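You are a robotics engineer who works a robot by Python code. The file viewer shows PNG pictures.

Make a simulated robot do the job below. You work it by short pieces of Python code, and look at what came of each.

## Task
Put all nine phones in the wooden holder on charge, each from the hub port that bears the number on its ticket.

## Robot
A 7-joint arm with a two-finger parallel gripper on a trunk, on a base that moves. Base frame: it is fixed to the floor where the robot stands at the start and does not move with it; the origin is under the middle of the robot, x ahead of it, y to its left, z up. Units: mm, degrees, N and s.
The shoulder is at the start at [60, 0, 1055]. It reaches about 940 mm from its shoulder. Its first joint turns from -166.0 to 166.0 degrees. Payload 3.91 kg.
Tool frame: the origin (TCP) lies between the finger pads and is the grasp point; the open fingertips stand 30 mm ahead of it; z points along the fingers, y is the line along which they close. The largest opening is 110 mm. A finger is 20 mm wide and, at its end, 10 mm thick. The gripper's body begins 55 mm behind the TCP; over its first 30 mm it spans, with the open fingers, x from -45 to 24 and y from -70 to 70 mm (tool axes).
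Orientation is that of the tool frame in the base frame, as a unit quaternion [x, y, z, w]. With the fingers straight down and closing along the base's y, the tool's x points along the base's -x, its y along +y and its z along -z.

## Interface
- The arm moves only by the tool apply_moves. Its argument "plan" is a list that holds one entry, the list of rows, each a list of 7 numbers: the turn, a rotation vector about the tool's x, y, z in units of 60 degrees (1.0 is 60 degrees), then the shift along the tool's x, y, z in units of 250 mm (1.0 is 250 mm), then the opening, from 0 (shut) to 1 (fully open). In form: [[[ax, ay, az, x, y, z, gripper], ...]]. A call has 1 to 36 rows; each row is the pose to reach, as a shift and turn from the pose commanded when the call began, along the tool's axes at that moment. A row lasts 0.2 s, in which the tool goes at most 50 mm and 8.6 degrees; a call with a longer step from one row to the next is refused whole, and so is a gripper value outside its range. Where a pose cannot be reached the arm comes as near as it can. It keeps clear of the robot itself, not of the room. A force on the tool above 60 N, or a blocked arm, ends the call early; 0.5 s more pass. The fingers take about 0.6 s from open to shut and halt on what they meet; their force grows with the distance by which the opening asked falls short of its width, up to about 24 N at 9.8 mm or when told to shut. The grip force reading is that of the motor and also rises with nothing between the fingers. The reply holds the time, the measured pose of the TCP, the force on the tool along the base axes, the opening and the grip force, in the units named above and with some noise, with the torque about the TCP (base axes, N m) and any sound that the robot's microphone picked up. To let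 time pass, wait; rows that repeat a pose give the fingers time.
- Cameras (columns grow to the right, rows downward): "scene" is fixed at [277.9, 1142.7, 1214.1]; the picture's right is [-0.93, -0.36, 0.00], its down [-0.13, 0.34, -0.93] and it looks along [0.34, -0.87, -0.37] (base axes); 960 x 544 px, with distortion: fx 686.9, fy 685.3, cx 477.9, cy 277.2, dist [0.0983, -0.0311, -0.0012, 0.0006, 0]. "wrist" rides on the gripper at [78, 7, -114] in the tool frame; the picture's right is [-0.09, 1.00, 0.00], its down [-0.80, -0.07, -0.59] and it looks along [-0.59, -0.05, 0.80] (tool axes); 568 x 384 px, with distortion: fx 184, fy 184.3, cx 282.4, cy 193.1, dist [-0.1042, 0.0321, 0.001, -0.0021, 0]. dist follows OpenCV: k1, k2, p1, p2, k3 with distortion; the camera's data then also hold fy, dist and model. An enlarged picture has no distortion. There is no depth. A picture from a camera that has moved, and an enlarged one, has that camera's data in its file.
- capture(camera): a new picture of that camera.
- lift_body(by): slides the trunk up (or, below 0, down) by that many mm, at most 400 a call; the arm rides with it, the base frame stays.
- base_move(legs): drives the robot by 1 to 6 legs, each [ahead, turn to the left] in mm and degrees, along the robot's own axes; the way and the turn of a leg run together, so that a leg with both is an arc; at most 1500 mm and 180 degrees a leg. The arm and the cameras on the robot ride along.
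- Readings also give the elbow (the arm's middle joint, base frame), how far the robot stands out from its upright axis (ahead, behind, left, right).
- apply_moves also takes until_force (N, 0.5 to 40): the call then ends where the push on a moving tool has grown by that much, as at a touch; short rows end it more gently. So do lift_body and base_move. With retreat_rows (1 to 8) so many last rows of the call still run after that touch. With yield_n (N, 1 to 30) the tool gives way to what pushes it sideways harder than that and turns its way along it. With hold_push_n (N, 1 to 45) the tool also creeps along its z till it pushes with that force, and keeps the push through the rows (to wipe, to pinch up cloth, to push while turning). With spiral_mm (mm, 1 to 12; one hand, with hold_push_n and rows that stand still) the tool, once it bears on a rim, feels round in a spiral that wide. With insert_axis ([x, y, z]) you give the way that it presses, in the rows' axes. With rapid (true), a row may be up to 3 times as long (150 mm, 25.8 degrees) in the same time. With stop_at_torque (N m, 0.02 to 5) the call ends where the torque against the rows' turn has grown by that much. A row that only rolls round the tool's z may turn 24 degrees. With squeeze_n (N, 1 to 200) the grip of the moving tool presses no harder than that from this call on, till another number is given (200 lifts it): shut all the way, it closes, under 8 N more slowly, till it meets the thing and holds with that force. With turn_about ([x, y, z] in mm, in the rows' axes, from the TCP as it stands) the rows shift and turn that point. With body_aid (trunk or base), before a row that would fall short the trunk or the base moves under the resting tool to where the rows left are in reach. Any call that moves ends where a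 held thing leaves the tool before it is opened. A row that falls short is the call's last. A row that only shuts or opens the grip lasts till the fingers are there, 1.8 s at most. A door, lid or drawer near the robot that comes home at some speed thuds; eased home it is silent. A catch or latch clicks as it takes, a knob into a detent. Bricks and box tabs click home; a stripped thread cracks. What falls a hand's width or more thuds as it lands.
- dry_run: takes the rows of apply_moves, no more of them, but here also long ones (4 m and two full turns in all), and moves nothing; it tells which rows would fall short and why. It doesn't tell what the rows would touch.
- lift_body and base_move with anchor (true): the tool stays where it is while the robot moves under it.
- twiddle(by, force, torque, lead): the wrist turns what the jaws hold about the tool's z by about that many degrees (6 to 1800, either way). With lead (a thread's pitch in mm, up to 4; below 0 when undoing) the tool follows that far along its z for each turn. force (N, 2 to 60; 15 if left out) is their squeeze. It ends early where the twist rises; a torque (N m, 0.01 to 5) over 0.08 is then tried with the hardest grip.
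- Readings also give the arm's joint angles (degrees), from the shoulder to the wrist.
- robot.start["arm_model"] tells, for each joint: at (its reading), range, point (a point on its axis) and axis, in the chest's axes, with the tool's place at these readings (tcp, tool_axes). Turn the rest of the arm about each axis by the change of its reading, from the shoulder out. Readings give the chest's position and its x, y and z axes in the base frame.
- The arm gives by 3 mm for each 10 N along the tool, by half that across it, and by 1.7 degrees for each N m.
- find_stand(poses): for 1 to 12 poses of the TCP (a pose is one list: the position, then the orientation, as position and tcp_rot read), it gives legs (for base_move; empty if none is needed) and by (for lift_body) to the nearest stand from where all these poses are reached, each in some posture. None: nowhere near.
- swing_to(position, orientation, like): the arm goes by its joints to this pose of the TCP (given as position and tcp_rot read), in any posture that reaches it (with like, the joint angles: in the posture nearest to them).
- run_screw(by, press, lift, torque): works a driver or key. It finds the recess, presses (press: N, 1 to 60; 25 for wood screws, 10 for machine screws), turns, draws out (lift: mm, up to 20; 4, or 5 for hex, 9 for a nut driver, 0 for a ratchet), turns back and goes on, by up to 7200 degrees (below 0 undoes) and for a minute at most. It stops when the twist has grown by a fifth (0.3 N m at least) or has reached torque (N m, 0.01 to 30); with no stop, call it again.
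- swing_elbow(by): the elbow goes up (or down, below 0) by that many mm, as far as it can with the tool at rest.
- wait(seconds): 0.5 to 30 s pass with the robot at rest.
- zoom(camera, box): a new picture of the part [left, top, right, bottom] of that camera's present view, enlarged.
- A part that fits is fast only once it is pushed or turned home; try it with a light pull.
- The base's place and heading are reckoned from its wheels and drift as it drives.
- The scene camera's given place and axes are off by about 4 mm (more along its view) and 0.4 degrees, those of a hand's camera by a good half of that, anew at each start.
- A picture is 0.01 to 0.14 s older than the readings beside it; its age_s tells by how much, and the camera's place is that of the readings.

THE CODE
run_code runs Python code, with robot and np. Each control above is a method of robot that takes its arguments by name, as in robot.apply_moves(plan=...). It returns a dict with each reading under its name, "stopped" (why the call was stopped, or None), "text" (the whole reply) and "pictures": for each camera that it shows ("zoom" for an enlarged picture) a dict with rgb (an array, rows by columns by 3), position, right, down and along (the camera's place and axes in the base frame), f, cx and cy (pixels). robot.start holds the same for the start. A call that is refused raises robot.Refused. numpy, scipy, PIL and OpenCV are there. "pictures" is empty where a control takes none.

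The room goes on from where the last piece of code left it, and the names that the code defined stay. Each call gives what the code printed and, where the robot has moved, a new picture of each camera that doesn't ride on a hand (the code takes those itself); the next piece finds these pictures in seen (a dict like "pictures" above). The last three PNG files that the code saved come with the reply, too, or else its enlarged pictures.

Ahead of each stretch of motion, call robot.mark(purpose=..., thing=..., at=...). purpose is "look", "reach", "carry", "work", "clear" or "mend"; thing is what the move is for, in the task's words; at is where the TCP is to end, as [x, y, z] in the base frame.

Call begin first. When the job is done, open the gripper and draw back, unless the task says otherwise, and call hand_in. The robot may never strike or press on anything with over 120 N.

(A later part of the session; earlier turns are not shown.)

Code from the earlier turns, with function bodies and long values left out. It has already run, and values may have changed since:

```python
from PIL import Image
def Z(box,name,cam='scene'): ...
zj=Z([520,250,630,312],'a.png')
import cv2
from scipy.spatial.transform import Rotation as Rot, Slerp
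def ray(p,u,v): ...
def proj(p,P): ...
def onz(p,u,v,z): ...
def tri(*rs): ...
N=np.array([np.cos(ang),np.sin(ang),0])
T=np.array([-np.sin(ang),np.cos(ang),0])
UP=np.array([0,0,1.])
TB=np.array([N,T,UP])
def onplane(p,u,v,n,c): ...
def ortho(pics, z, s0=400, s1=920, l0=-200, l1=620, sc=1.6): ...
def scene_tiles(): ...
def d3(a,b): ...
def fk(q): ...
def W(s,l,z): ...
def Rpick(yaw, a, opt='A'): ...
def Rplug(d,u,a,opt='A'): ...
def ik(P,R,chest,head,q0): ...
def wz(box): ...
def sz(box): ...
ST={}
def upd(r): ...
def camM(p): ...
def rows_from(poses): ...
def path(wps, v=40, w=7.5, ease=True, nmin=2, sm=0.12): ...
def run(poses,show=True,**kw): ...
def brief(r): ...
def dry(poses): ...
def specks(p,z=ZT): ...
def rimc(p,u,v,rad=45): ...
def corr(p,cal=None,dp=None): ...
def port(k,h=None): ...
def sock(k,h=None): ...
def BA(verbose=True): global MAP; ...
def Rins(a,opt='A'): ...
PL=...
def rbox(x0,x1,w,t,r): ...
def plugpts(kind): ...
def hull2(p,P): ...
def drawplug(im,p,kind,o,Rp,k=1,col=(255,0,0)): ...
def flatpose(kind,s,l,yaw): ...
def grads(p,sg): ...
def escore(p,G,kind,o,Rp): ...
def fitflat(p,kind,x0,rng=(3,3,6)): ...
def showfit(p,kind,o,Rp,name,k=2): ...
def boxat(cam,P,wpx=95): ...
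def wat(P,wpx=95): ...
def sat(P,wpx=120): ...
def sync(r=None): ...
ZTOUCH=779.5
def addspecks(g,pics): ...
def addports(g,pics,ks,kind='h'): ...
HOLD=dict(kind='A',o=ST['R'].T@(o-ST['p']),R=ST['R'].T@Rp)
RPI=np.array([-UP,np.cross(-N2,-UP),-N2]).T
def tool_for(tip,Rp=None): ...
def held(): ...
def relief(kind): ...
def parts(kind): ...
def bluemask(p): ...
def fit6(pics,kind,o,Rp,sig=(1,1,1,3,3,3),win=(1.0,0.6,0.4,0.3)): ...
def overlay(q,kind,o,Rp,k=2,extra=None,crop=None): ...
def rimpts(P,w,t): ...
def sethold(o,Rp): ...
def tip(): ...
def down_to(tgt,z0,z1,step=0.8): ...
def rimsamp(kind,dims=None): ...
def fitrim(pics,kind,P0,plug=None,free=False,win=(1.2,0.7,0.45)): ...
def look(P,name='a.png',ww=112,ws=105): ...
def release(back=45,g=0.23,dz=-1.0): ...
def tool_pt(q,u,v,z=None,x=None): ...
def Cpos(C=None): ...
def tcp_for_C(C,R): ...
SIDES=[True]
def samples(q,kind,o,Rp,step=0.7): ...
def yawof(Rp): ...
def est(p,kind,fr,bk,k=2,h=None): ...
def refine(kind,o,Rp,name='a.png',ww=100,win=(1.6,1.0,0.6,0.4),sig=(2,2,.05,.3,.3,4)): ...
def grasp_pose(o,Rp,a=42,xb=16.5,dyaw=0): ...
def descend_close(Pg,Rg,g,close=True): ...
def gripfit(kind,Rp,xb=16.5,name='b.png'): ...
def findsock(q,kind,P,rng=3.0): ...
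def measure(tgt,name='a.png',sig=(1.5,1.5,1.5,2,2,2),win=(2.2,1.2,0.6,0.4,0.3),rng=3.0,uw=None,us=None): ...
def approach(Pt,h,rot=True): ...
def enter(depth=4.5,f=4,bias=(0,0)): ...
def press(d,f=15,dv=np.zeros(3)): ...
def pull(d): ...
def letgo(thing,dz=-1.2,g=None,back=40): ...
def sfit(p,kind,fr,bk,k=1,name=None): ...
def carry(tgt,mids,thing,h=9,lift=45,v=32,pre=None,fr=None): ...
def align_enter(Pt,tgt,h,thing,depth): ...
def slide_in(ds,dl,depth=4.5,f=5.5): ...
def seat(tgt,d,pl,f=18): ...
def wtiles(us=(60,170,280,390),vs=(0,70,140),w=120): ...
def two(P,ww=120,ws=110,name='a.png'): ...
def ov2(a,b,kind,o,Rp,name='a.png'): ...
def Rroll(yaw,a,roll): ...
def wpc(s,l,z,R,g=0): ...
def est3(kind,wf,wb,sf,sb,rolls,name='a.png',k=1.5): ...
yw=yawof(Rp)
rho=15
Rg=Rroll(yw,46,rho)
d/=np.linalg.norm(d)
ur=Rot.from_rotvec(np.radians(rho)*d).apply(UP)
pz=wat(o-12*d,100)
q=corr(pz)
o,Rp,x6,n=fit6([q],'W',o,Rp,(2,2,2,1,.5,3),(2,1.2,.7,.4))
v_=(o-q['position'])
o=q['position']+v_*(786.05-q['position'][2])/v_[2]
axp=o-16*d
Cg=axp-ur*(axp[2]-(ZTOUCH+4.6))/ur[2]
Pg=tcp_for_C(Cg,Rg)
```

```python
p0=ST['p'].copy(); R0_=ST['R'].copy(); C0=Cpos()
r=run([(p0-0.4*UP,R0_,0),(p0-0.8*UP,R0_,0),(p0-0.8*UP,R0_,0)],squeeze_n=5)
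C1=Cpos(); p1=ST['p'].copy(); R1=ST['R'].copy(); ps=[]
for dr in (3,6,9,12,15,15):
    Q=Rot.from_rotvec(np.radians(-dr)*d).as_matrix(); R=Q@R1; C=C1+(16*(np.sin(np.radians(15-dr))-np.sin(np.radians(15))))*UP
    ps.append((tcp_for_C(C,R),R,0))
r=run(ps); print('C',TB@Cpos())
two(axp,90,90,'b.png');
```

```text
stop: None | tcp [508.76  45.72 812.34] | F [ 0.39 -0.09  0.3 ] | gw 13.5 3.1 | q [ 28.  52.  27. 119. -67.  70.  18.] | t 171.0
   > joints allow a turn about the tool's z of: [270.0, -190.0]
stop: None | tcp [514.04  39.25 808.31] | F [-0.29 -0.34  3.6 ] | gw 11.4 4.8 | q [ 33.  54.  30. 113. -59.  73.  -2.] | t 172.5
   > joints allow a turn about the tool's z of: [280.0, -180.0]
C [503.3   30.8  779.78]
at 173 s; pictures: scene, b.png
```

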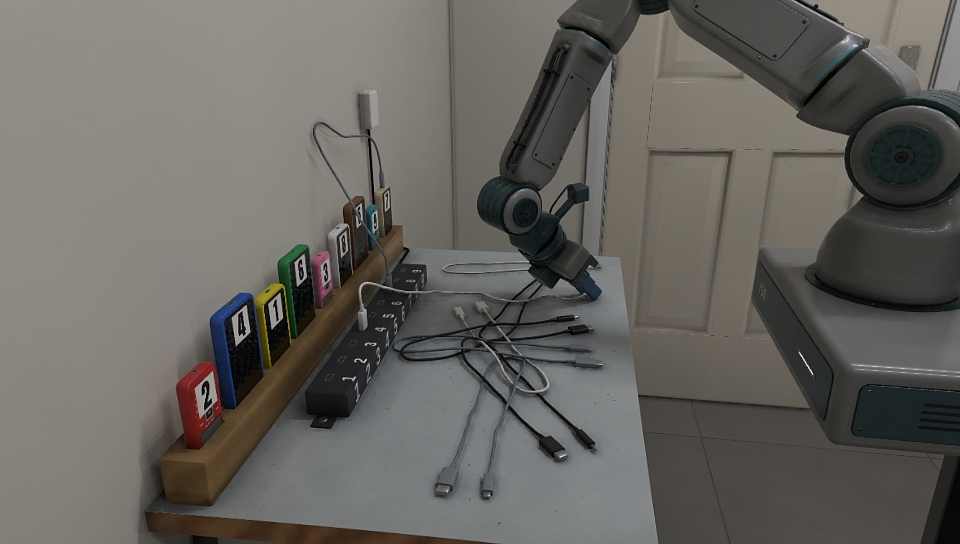

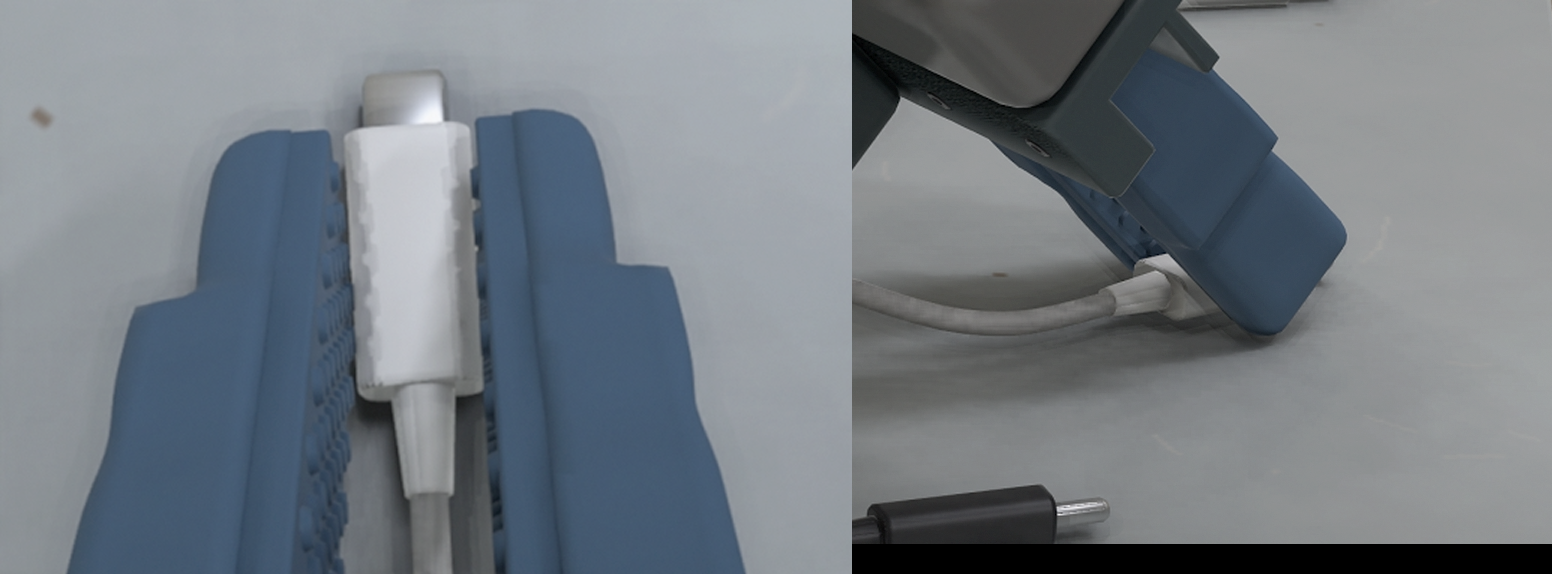

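```python
p0=ST['p'].copy(); R0_=ST['R'].copy()
r=run([(p0-0.8*UP,R0_,0),(p0-1.6*UP,R0_,0),(p0-1.6*UP,R0_,0)],show=True)
r=run([(ST['p']+1.0*UP,ST['R'],0)]*3,squeeze_n=200)
a,b=two(axp,95,90,'b.png'); q=corr(a); SIDES[0]=False
c=TB@(Cpos()+16*d)
for ro in (0,12,22):
    o0,R00=flatpose('W',c[0],c[1],yw); R00=R00@Rot.from_euler('x',ro,degrees=True).as_matrix()
    o,Rp,x6,n=fit6([q],'W',o0+0.6*UP,R00,(3,1,.5,15,1,4),(2,1.2,.7,.4)); print(ro,x6,n)
Image.fromarray(overlay(q,'W',o,Rp,2)).save('a.png')
```

```text
stop: None | tcp [513.48  39.86 808.2 ] | F [ 0.36 -1.52  7.2 ] | gw 11.4 5.0 | q [ 33.  54.  30. 113. -59.  73.  -2.] | t 173.2
   > joints allow a turn about the tool's z of: [280.0, -180.0]
stop: None | tcp [514.96  39.4  808.19] | F [-0.44  0.31  7.3 ] | gw 11.1 24.0 | q [ 33.  54.  30. 113. -59.  74.  -2.] | t 173.9
   > mean force: [-0.69, -0.7, 7.67]
   > joints allow a turn about the tool's z of: [280.0, -180.0]
0 [-1.41  0.16  2.38  1.19  4.17 -0.23] [66]
12 [ -1.27   0.61   1.9  -10.42   3.95  -0.62] [67]
22 [-1.57  1.4   1.83 -1.03  4.74 -1.13] [63]
at 174 s; pictures: scene, b.png, a.png
```

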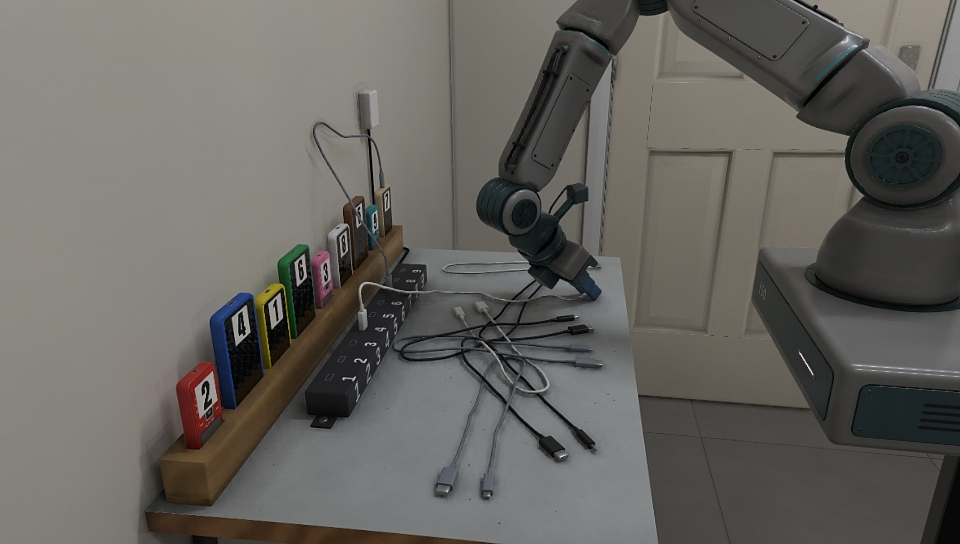

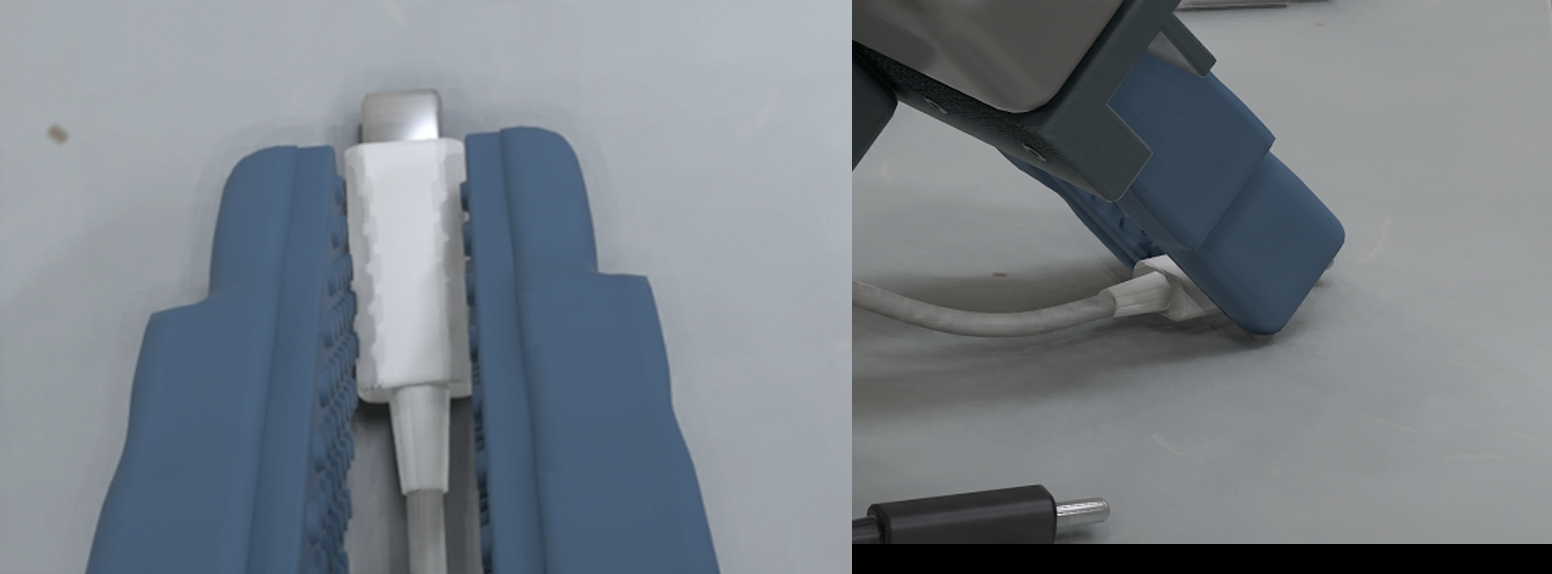

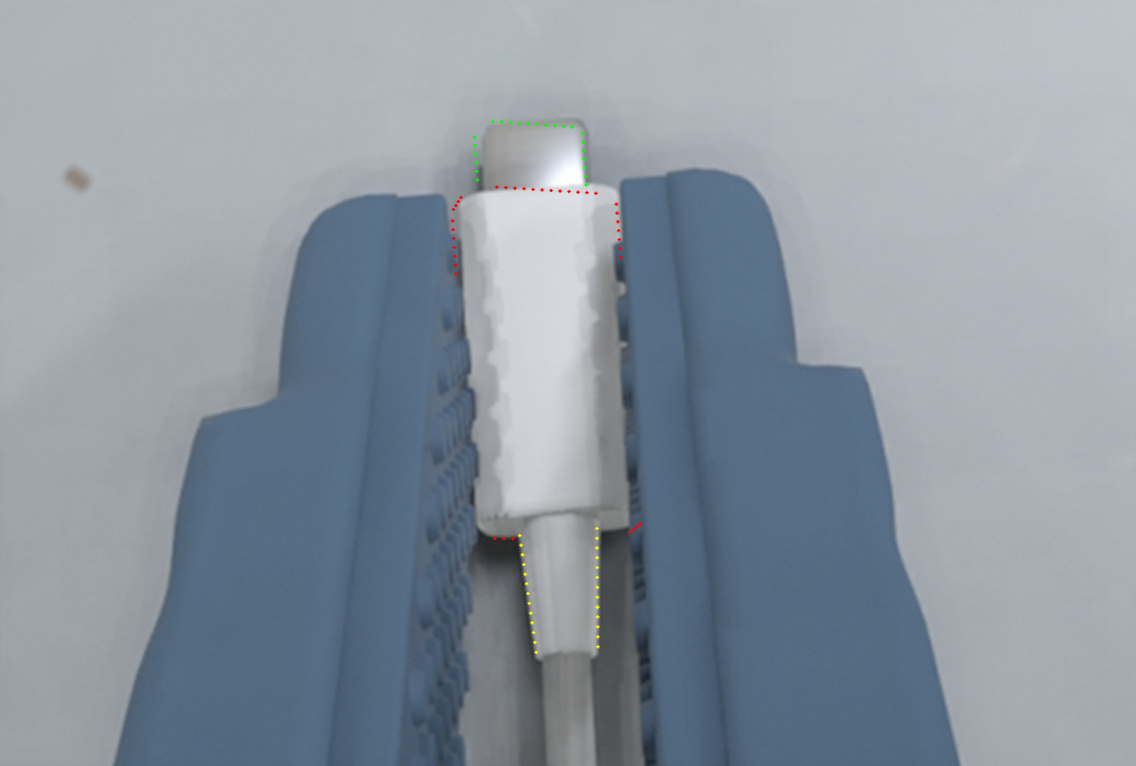

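```python
o0,R00=flatpose('W',c[0],c[1],yw); o,Rp,x6,n=fit6([q],'W',o0+1.0*UP,R00,(3,1,.05,2,.2,4),(2,1.2,.7,.4)); print(x6)
HOLD['kind']='W'; sethold(o,Rp); print(HOLD['o'])
r=carry(sock(4),[W(505,130,970),W(560,330,1030)],'small plug of the white cable to phone 4',h=10,lift=55,fr=[.3,.65])
Pt=measure(sock(4),sig=(1.5,1.5,2,3,4,2),win=(3,2,1.2,.6,.4,.3))
Image.fromarray(sz([150,130,520,440])['rgb']).save('c.png')
```

```text
[-0.6   0.31  0.    0.66  0.06 -0.26]
[ 4.16  0.52 37.55]
27 every row is in reach
stop: None | tcp [846.17 439.62 979.31] | F [ 1.13  0.87 -0.6 ] | gw 11.1 24.1 | q [ -7.  45.  27.  87. -85.  31.  88.] | t 179.6
   > joints allow a turn about the tool's z of: [200.0, -260.0]
err [-2.64  0.29  2.65]
fit [-0.33 -0.03  0.64 -6.35  0.73 -0.09] [72, 41] | sock [873.05 439.26 930.73] shift [ 0.4  -0.63 -0.33] cam [ 0.78 -0.36  1.7 ] scores 32 40
tip-socket [-2.82  0.52 15.01] ang [-0.06 -0.72  6.37]
at 180 s; pictures: scene, a.png, c.png
```

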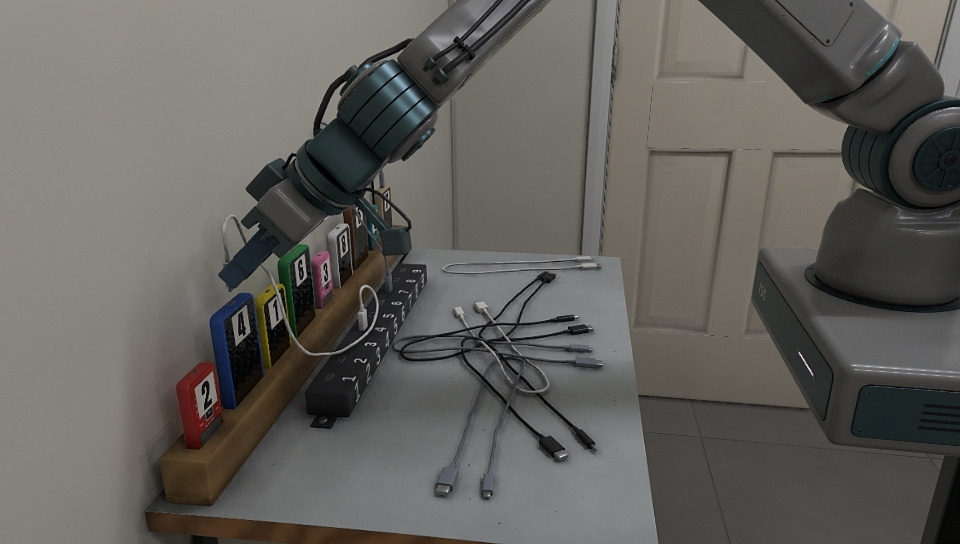

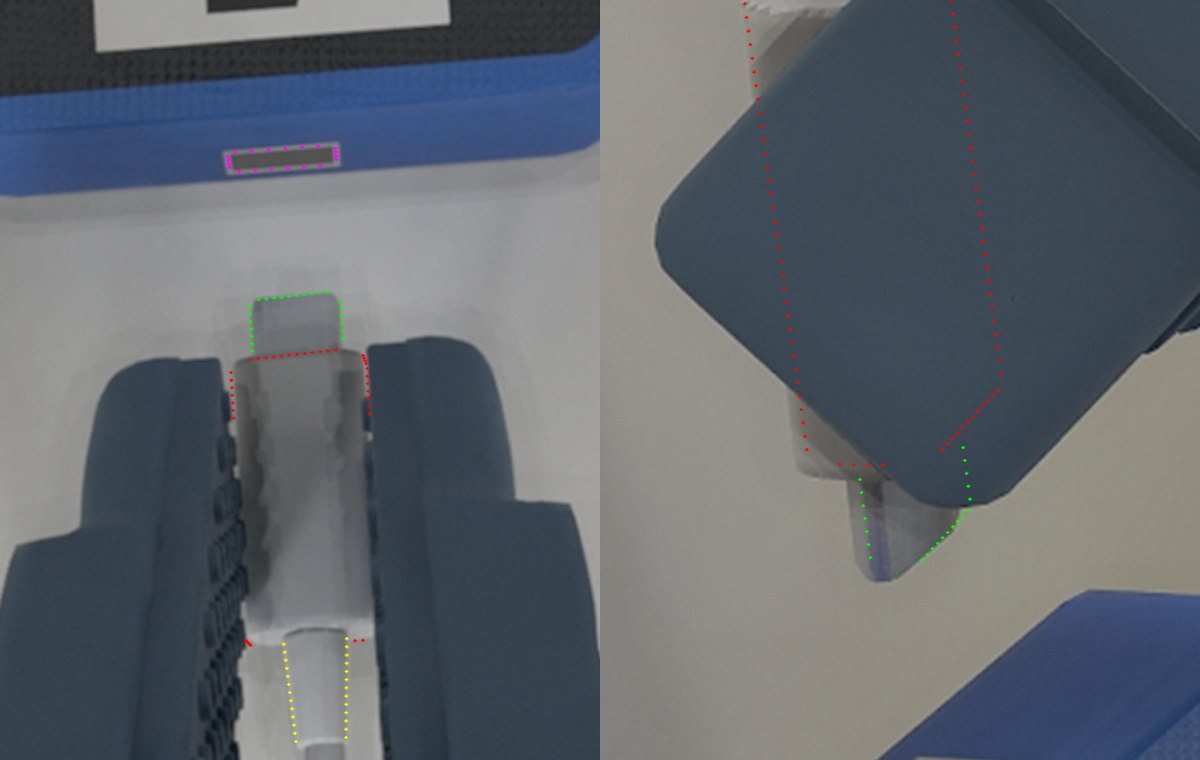

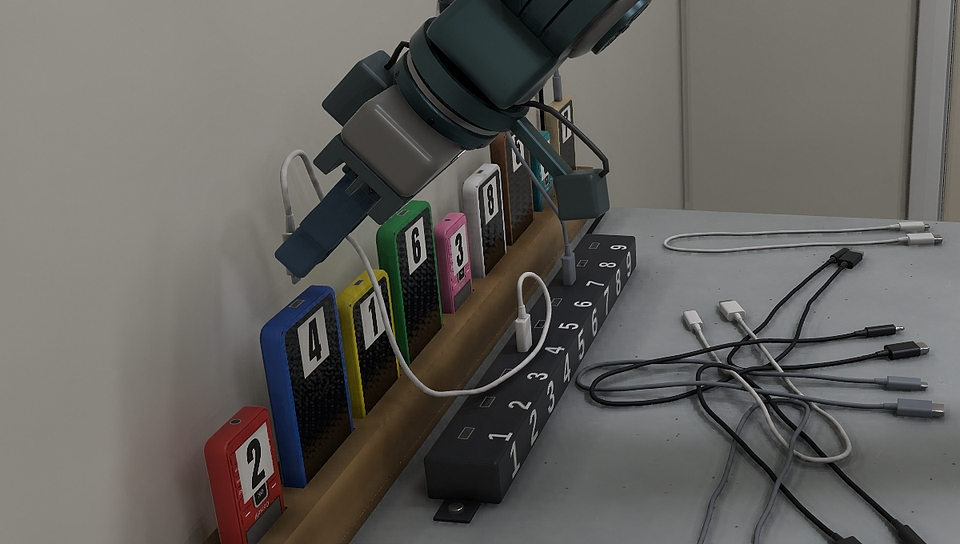

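```python
SCP=np.array(robot.start['pictures']['scene']['position'])
def wsz(P): return float(max(90,112000/np.linalg.norm(P-SCP)))
def measure(tgt,name='a.png',sig=(1.5,1.5,1.5,2,2,2),win=(2.2,1.2,0.6,0.4,0.3),rng=3.0,uw=None,us=None,keep=True,init=None):
    SIDES[0]=False; kind=HOLD['kind']; o,Rp=held(); mid=(o+30*UP+tgt)/2
    if init is not None: o=o+Rp@np.array(init[:3]); Rp=Rp@Rot.from_rotvec(np.radians(init[3:])).as_matrix()
    rw=wat(mid,118); rs_=sat(mid,wsz(tgt)); hw=corr(rw); hs=corr(rs_)
    a,sa=findsock(hw,kind,tgt,rng); b,sb=findsock(hs,kind,tgt,min(rng,2.0))
    if uw is not None: a=np.array(uw)
    if us is not None: b=np.array(us)
    (ow,dw),(os_,ds)=ray(hw,*a),ray(hs,*b); t=np.linalg.lstsq(np.array([dw,-ds]).T,os_-ow,rcond=None)[0]
    P=os_+t[1]*ds; sh=P-(ow+t[0]*dw); hw['position']=hw['position']+sh; o=o+sh
    o2,Rp2,x,n=fit6([hw,hs],kind,o,Rp,sig,win)
    ex=np.array([P+X for X,_ in rimsamp(kind)])[::2]
    Image.fromarray(np.hstack([overlay(q,kind,o2,Rp2,2,ex,(600,760,5)) for q in (hw,hs)])).save(name)
    e=o2+Rp2[:,0]*PL[kind]['ml']-P; ang=np.degrees(Rot.from_matrix(Rp2@RPI.T).as_rotvec())
    print('fit',x,n,'| sock',TB@P,'shift',TB@(P-tgt),'cam',TB@sh,'scores',round(sa),round(sb)); print('tip-socket',TB@e,'ang',TB@ang)
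    if keep:
        ST['meas']=dict(rw=rw,rs=rs_,a=a,b=b,P=P,e=e,ang=ang); HOLD['o']=ST['R'].T@(o2-sh-ST['p']); HOLD['R']=ST['R'].T@Rp2
    return P-sh
def look(P,name='a.png',ww=112,ws=None):
    hw=wat(P,ww); hs=sat(P,wsz(P)); out=[]
    for q in (hw,hs):
        im=np.clip(255*(q['rgb']/255.)**0.7,0,255).astype(np.uint8); im=cv2.resize(im,None,fx=2,fy=2,interpolation=cv2.INTER_CUBIC); u=proj(corr(q),P)*2
        x0=int(np.clip(u[0]-300,0,im.shape[1]-600)); y0=int(np.clip(u[1]-380,0,im.shape[0]-760)); out.append(im[y0:y0+760,x0:x0+600])
    Image.fromarray(np.hstack(out)).save(name)
Pt=measure(sock(4),sig=(1.5,1.5,2,4,4,2),win=(1.5,1.2,.6,.4,.3),init=(0.3,0,-0.6,6,0,0))
```

```text
fit [-0.23  0.09 -0.05 -3.91  1.59  0.08] [72, 66] | sock [873.06 439.31 930.75] shift [ 0.4  -0.59 -0.31] cam [ 0.47 -0.23  1.04] scores 27 39
tip-socket [-2.3   0.59 14.28] ang [-0.13 -2.32  4.29]
at 180 s; pictures: a.png
```

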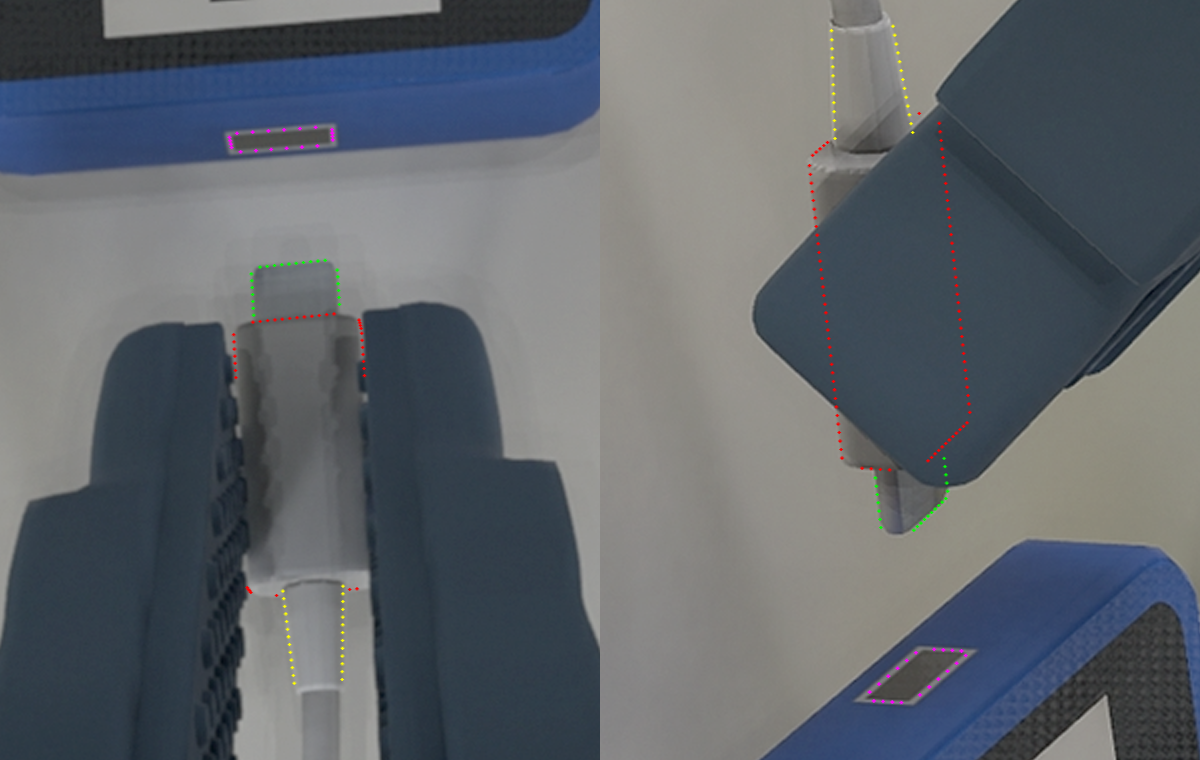

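```python
HOLD['R']=HOLD['R']@Rot.from_euler('x',2,degrees=True).as_matrix()
def align_enter(Pt,tgt,h,thing,depth,lim=1.3,sig=(1,1,1,.7,1.5,1.5)):
    robot.mark(purpose='work',thing=thing,at=tool_for(Pt-PL[HOLD['kind']]['ml']*UP)[0].tolist())
    approach(Pt,h); Pt=measure(tgt,'a.png',sig=sig); e=ST['meas']['e']
    if np.hypot(e[0],e[1])<lim:
        enter(depth); look(tgt+12*UP,'b.png')
    return Pt
Pt=align_enter(Pt,sock(4),5,'small plug into phone 4',5)
```

```text
stop: None | tcp [849.01 440.52 970.51] | F [-0.77 -0.64  0.  ] | gw 11.1 23.7 | q [ -7.  47.  28.  84. -81.  34.  86.] | t 181.0
   > joints allow a turn about the tool's z of: [90.0, -250.0]
fit [ 0.4  -0.09 -0.57 -0.01 -0.67 -0.34] [67, 58] | sock [873.06 439.31 930.77] shift [ 0.4  -0.59 -0.29] cam [ 0.22 -0.12  0.52] scores 21 27
tip-socket [-0.31  0.9   3.83] ang [0.42 0.11 0.03]
stop: stopped in row 11: the force on the tool changed by as much as was asked; the commanded pose now lies on the row's line, as far along as the tool got | tcp [849.45 438.76 965.43] | F [0.  0.  0.5] | gw 11.1 24.2 | q [ -7.  47.  27.  84. -82.  34.  86.] | t 183.9
   > joints allow a turn about the tool's z of: [190.0, -260.0]
   > stopped in row 11: the force on the tool changed by as much as was asked; the commanded pose now lies on the row's line, as far along as the tool got
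moved [ 0.44 -1.76 -5.09] h was 3.8257799490392017
at 184 s; pictures: scene, a.png, b.png
```

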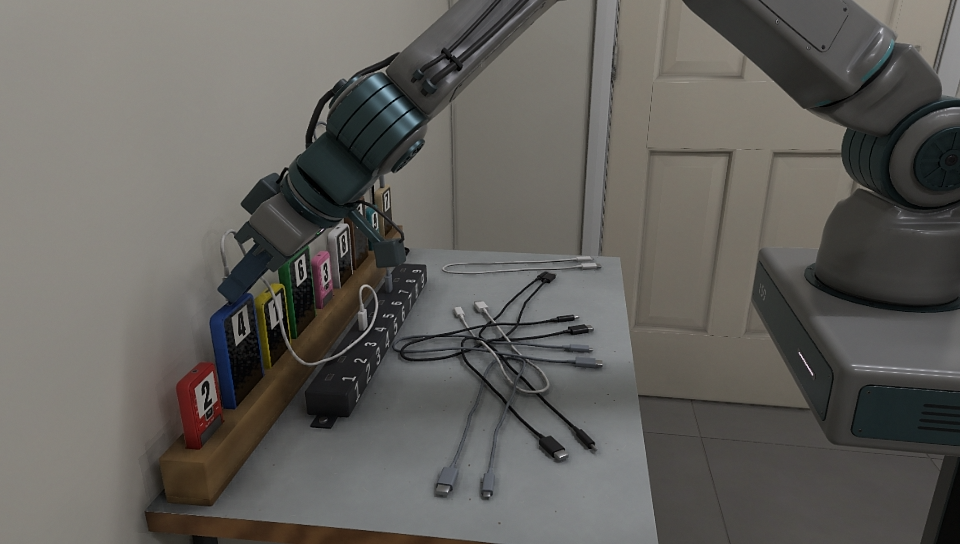

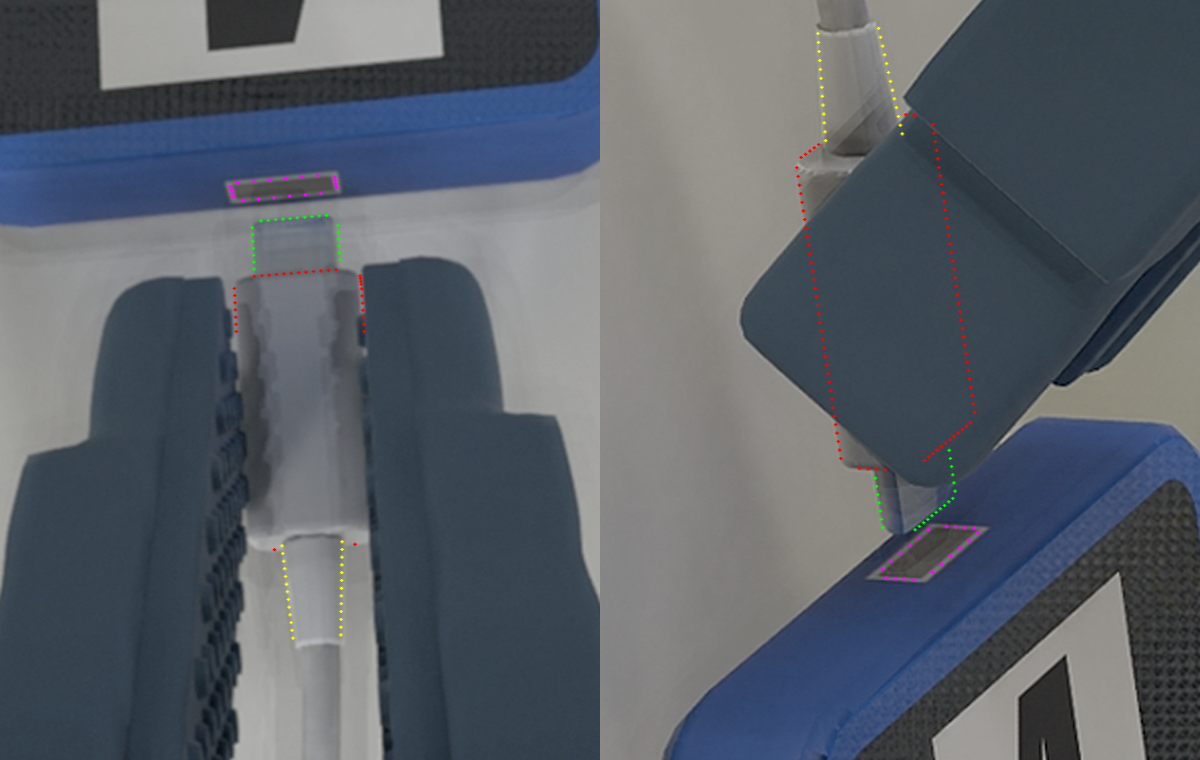

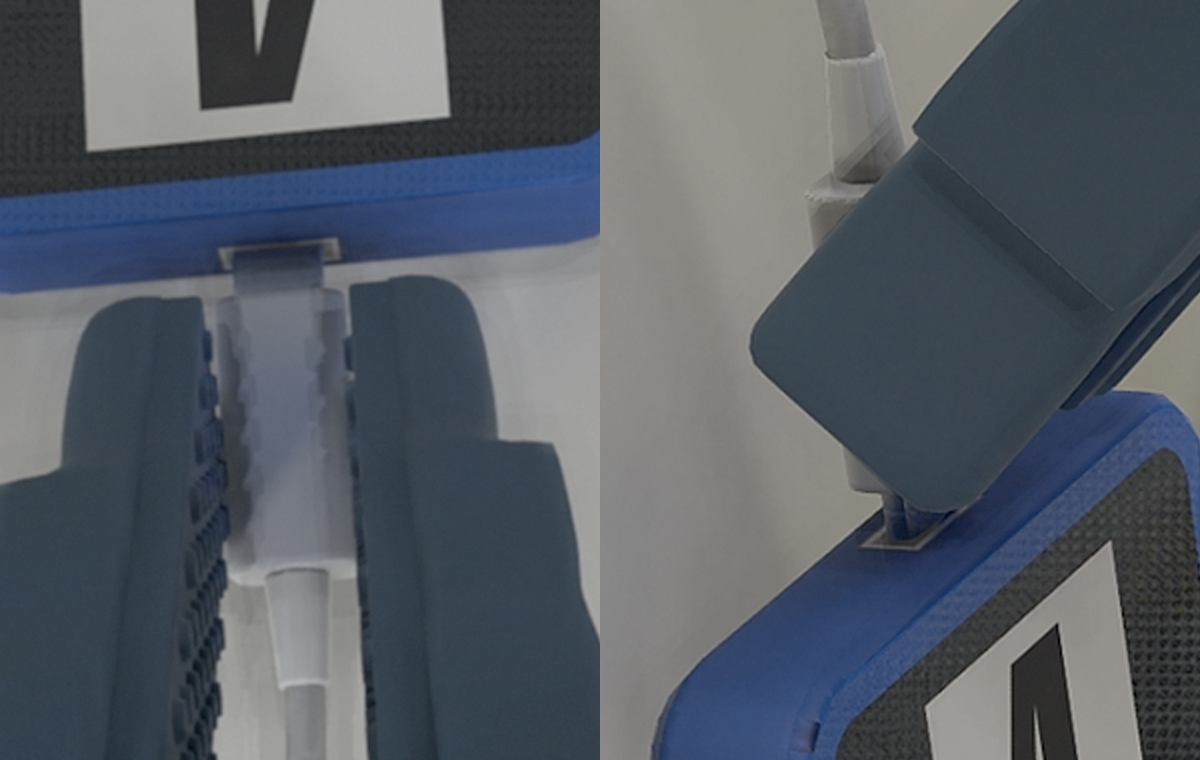

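```python
r=seat(sock(4),10,6.2,16)
Image.fromarray(sz([200,200,480,440])['rgb']).save('c.png')
Image.fromarray(ST['w']['rgb']).resize((1136,768),Image.LANCZOS).save('a.png')
```

```text
stop: None | tcp [850.86 439.66 960.2 ] | F [-0.29  0.07  6.8 ] | gw 11.1 23.9 | q [ -8.  47.  26.  85. -83.  32.  88.] | t 186.1
   > joints allow a turn about the tool's z of: [190.0, -260.0]
   > heard: snap
moved [ 1.4   0.9  -5.22]
stop: None | tcp [849.21 438.74 960.43] | F [ 0.02  0.1  -1.9 ] | gw 11.1 23.4 | q [ -7.  47.  27.  84. -82.  33.  87.] | t 187.2
   > mean force: [-0.29, 0.36, -2.17]
   > joints allow a turn about the tool's z of: [190.0, -260.0]
moved [-1.64 -0.92  0.23]
at 187 s; pictures: scene, b.png, c.png, a.png
```

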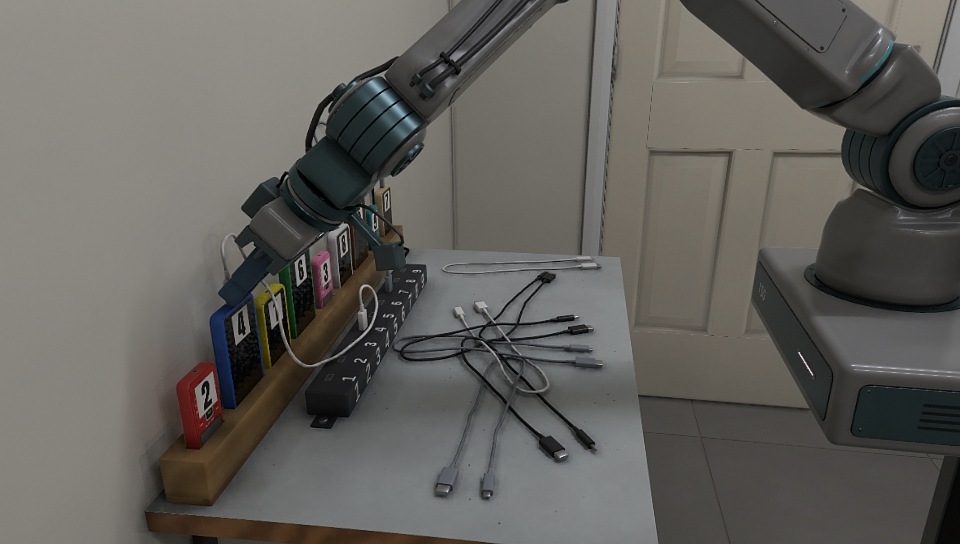

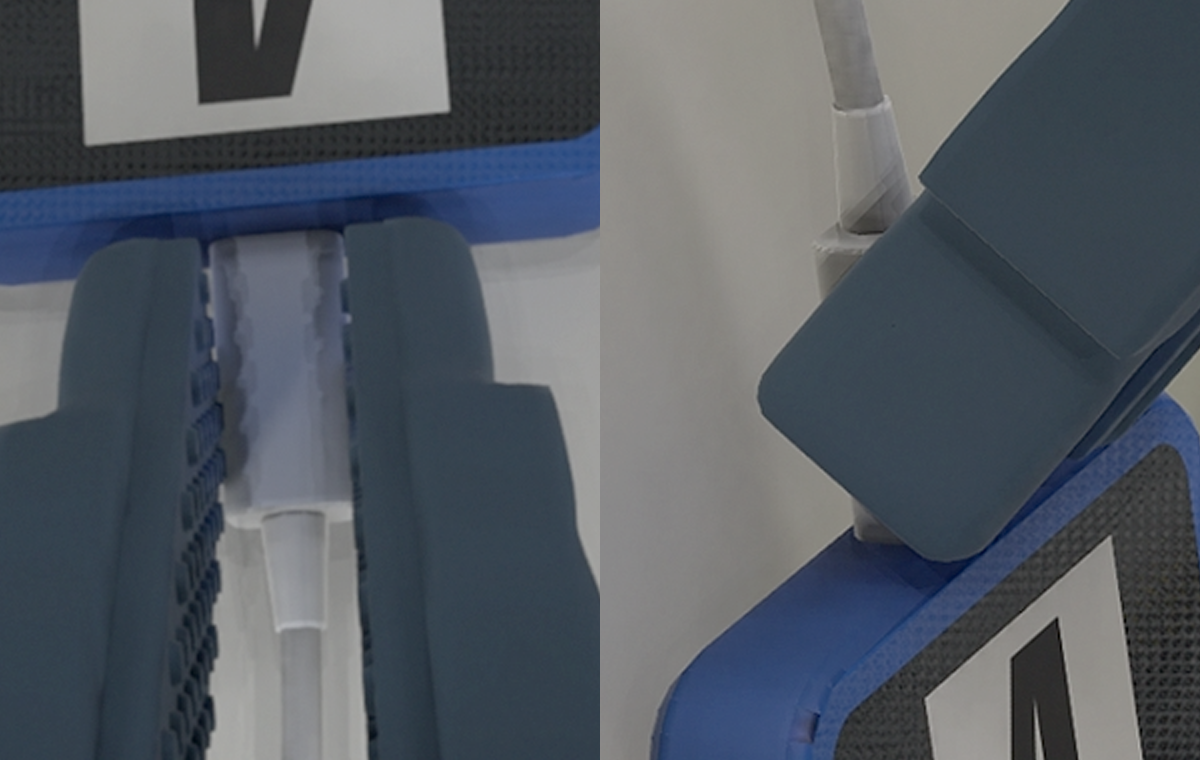

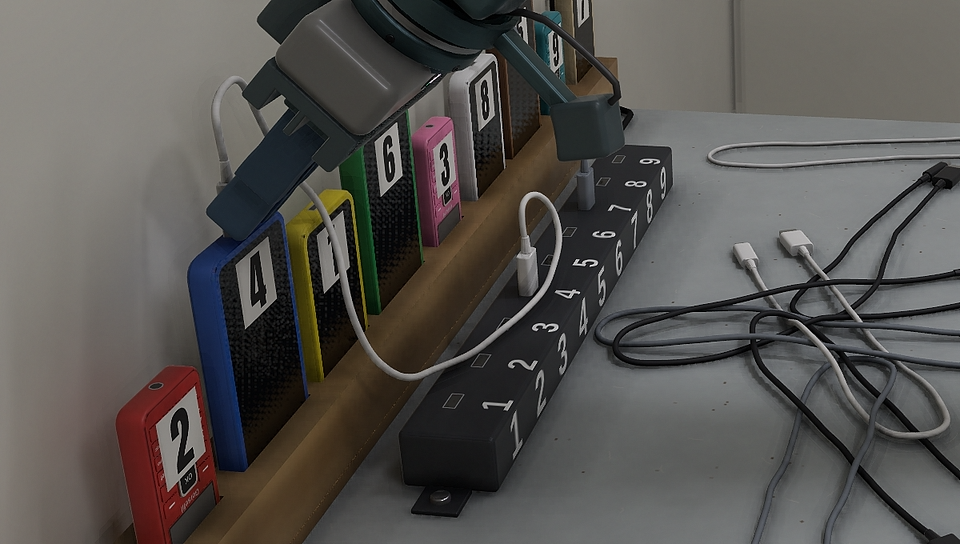

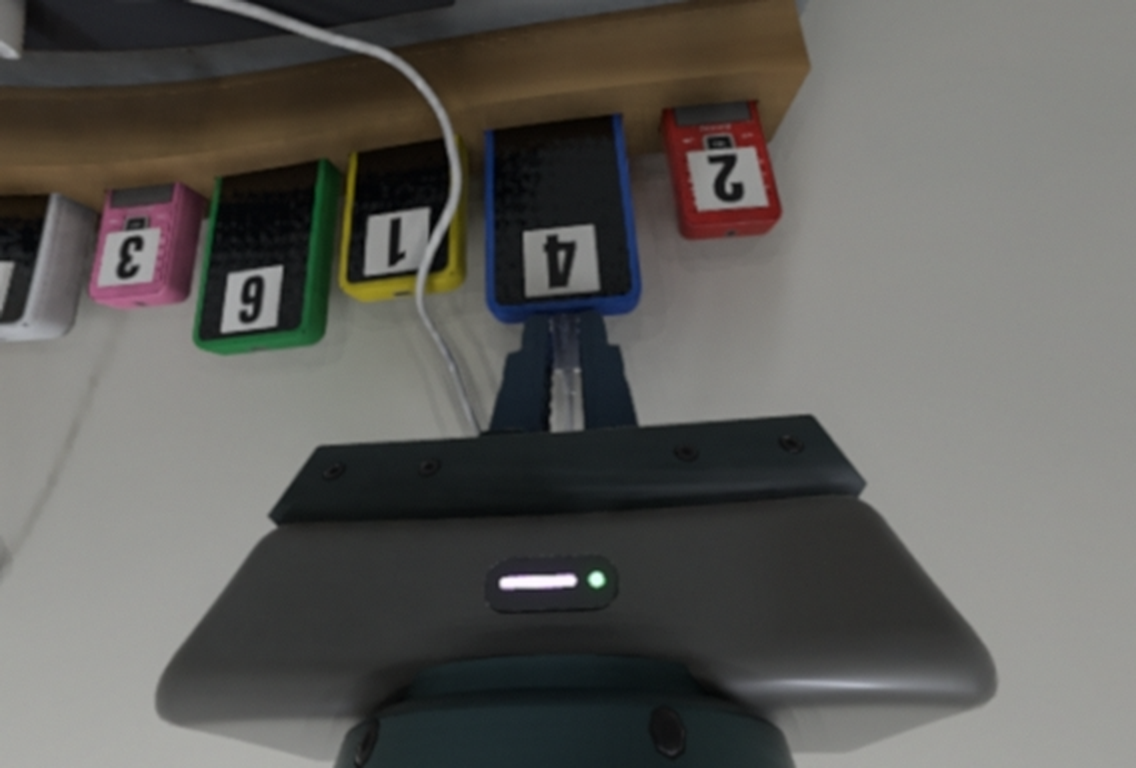

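```python
o,Rp=sfit(zj,'A',(655,120),(533,122))
Pg,Rg=grasp_pose(o,Rp)
pb,Rb,g=letgo('small plug in phone 4',back=60)
sl=Slerp([0,1],Rot.from_matrix([Rb,Rg]))
ps=path([(pb,Rb,g),(W(690,330,1000),sl(.25).as_matrix(),.22),(W(570,30,935),sl(.8).as_matrix(),.24),(Pg+55*UP+5*N,Rg,.25),(Pg+22*UP,Rg,.25)],v=44); print(len(ps)); dry(ps)
robot.mark(purpose='reach',thing='USB plug of the white cable for phone 5',at=Pg.tolist())
r=run(ps); o,Rp=refine('A',o,Rp,win=(2.5,1.6,1,.6,.4))
```

```text
A [ 489.79 -102.71  784.05] -166.1 [ 0.79 -1.52 -0.   -1.17  0.53  4.06] [166]
19
every row is in reach
stop: None | tcp [521.61 -96.6  829.8 ] | F [-0.58  0.14 -0.9 ] | gw 27.2 0.4 | q [ 48.  61.  30.  89. -51.  89.  -8.] | t 192.5
   > joints allow a turn about the tool's z of: [260.0, -170.0]
plug [ 490.07 -102.14  784.06] -166.5 corr [-0.4  -0.49 -0.    0.18  2.56 -0.32] [169]
at 192 s; pictures: scene, a.png
```

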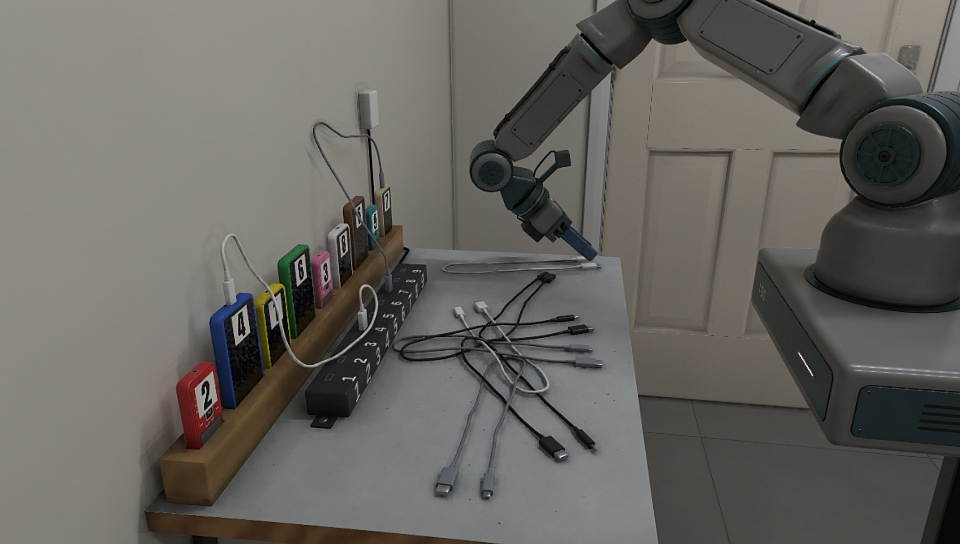

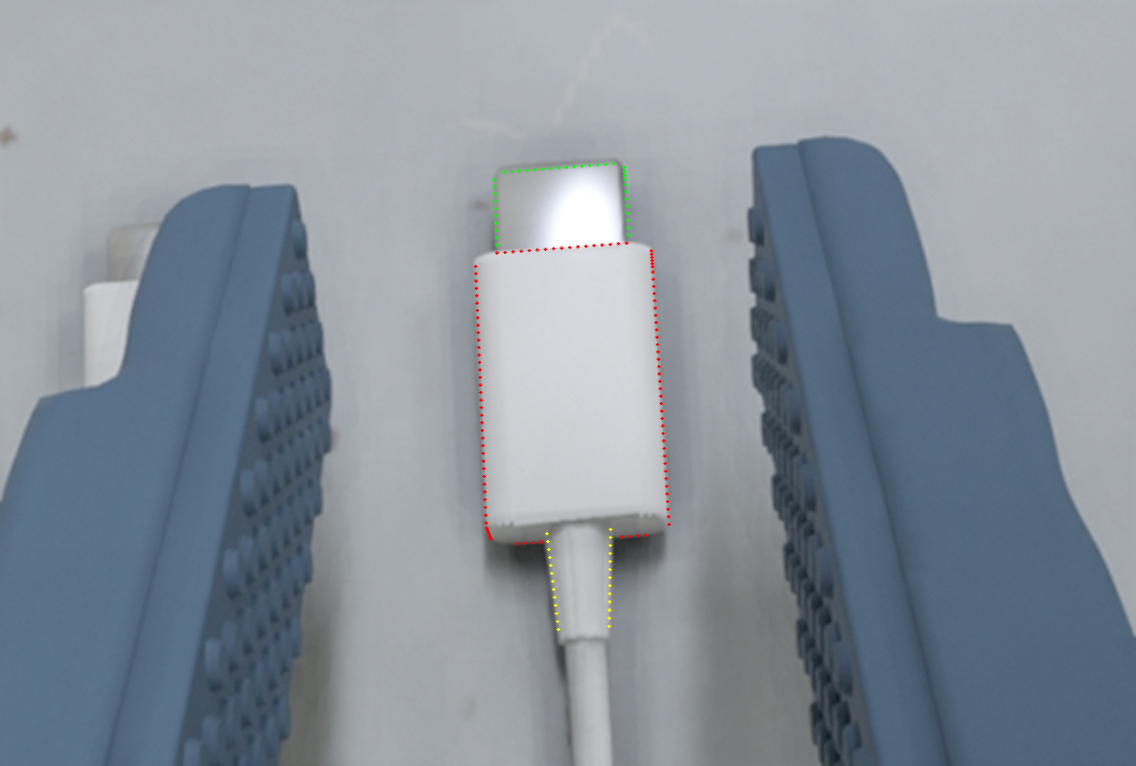

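```python
Pg,Rg=grasp_pose(o,Rp); ok=descend_close(Pg,Rg,.24); gripfit('A',Rp)
if ok and 14<ST['gw']<16.5:
    r=carry(port(5),[W(620,20,935)],'USB plug of the white cable to hub port 5',h=10,pre=42*UP-25*N-12*T); Pt=measure(port(5))
    Image.fromarray(sz([290,150,640,420])['rgb']).save('c.png')
```

```text
stop: stopped in row 7: the force on the tool changed by as much as was asked; the commanded pose now lies on the row's line, as far along as the tool got | tcp [523.66 -96.68 807.83] | F [ 0.53  0.08 -0.4 ] | gw 27.2 0.2 | q [ 47.  63.  29.  88. -51.  87.  -8.] | t 194.5
   > joints allow a turn about the tool's z of: [260.0, -170.0]
   > stopped in row 7: the force on the tool changed by as much as was asked; the commanded pose now lies on the row's line, as far along as the tool got
C [508.38 -99.45 780.27]
stop: None | tcp [523.17 -96.41 807.11] | F [ 1.11  0.36 -0.2 ] | gw 15.3 23.8 | q [ 47.  63.  29.  88. -51.  87.  -8.] | t 195.2
   > mean force: [-0.01, -0.2, 0.31]
   > joints allow a turn about the tool's z of: [260.0, -170.0]
grip corr [1.11 0.86 0.02 0.17 1.75 1.71] [105]
[ 5.12  0.   40.07]
19 every row is in reach
stop: None | tcp [782.77 203.14 865.65] | F [ 0.2   0.88 -0.7 ] | gw 15.2 24.2 | q [-17.  44. -22. 110. -43. -18.  53.] | t 199.6
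   > joints allow a turn about the tool's z of: [300.0, -300.0]
err [2.11 1.94 0.64]
fit [  0.04  -0.26   0.3  -13.87  -1.59  -0.95] [112, 96] | sock [802.21 202.81 812.79] shift [-0.48  0.66  0.33] cam [ 0.18 -0.09  0.31] scores 49 32
tip-socket [ 2.26  1.54 10.61] ang [ 0.99  1.52 13.76]
at 200 s; pictures: scene, b.png, a.png, c.png
```

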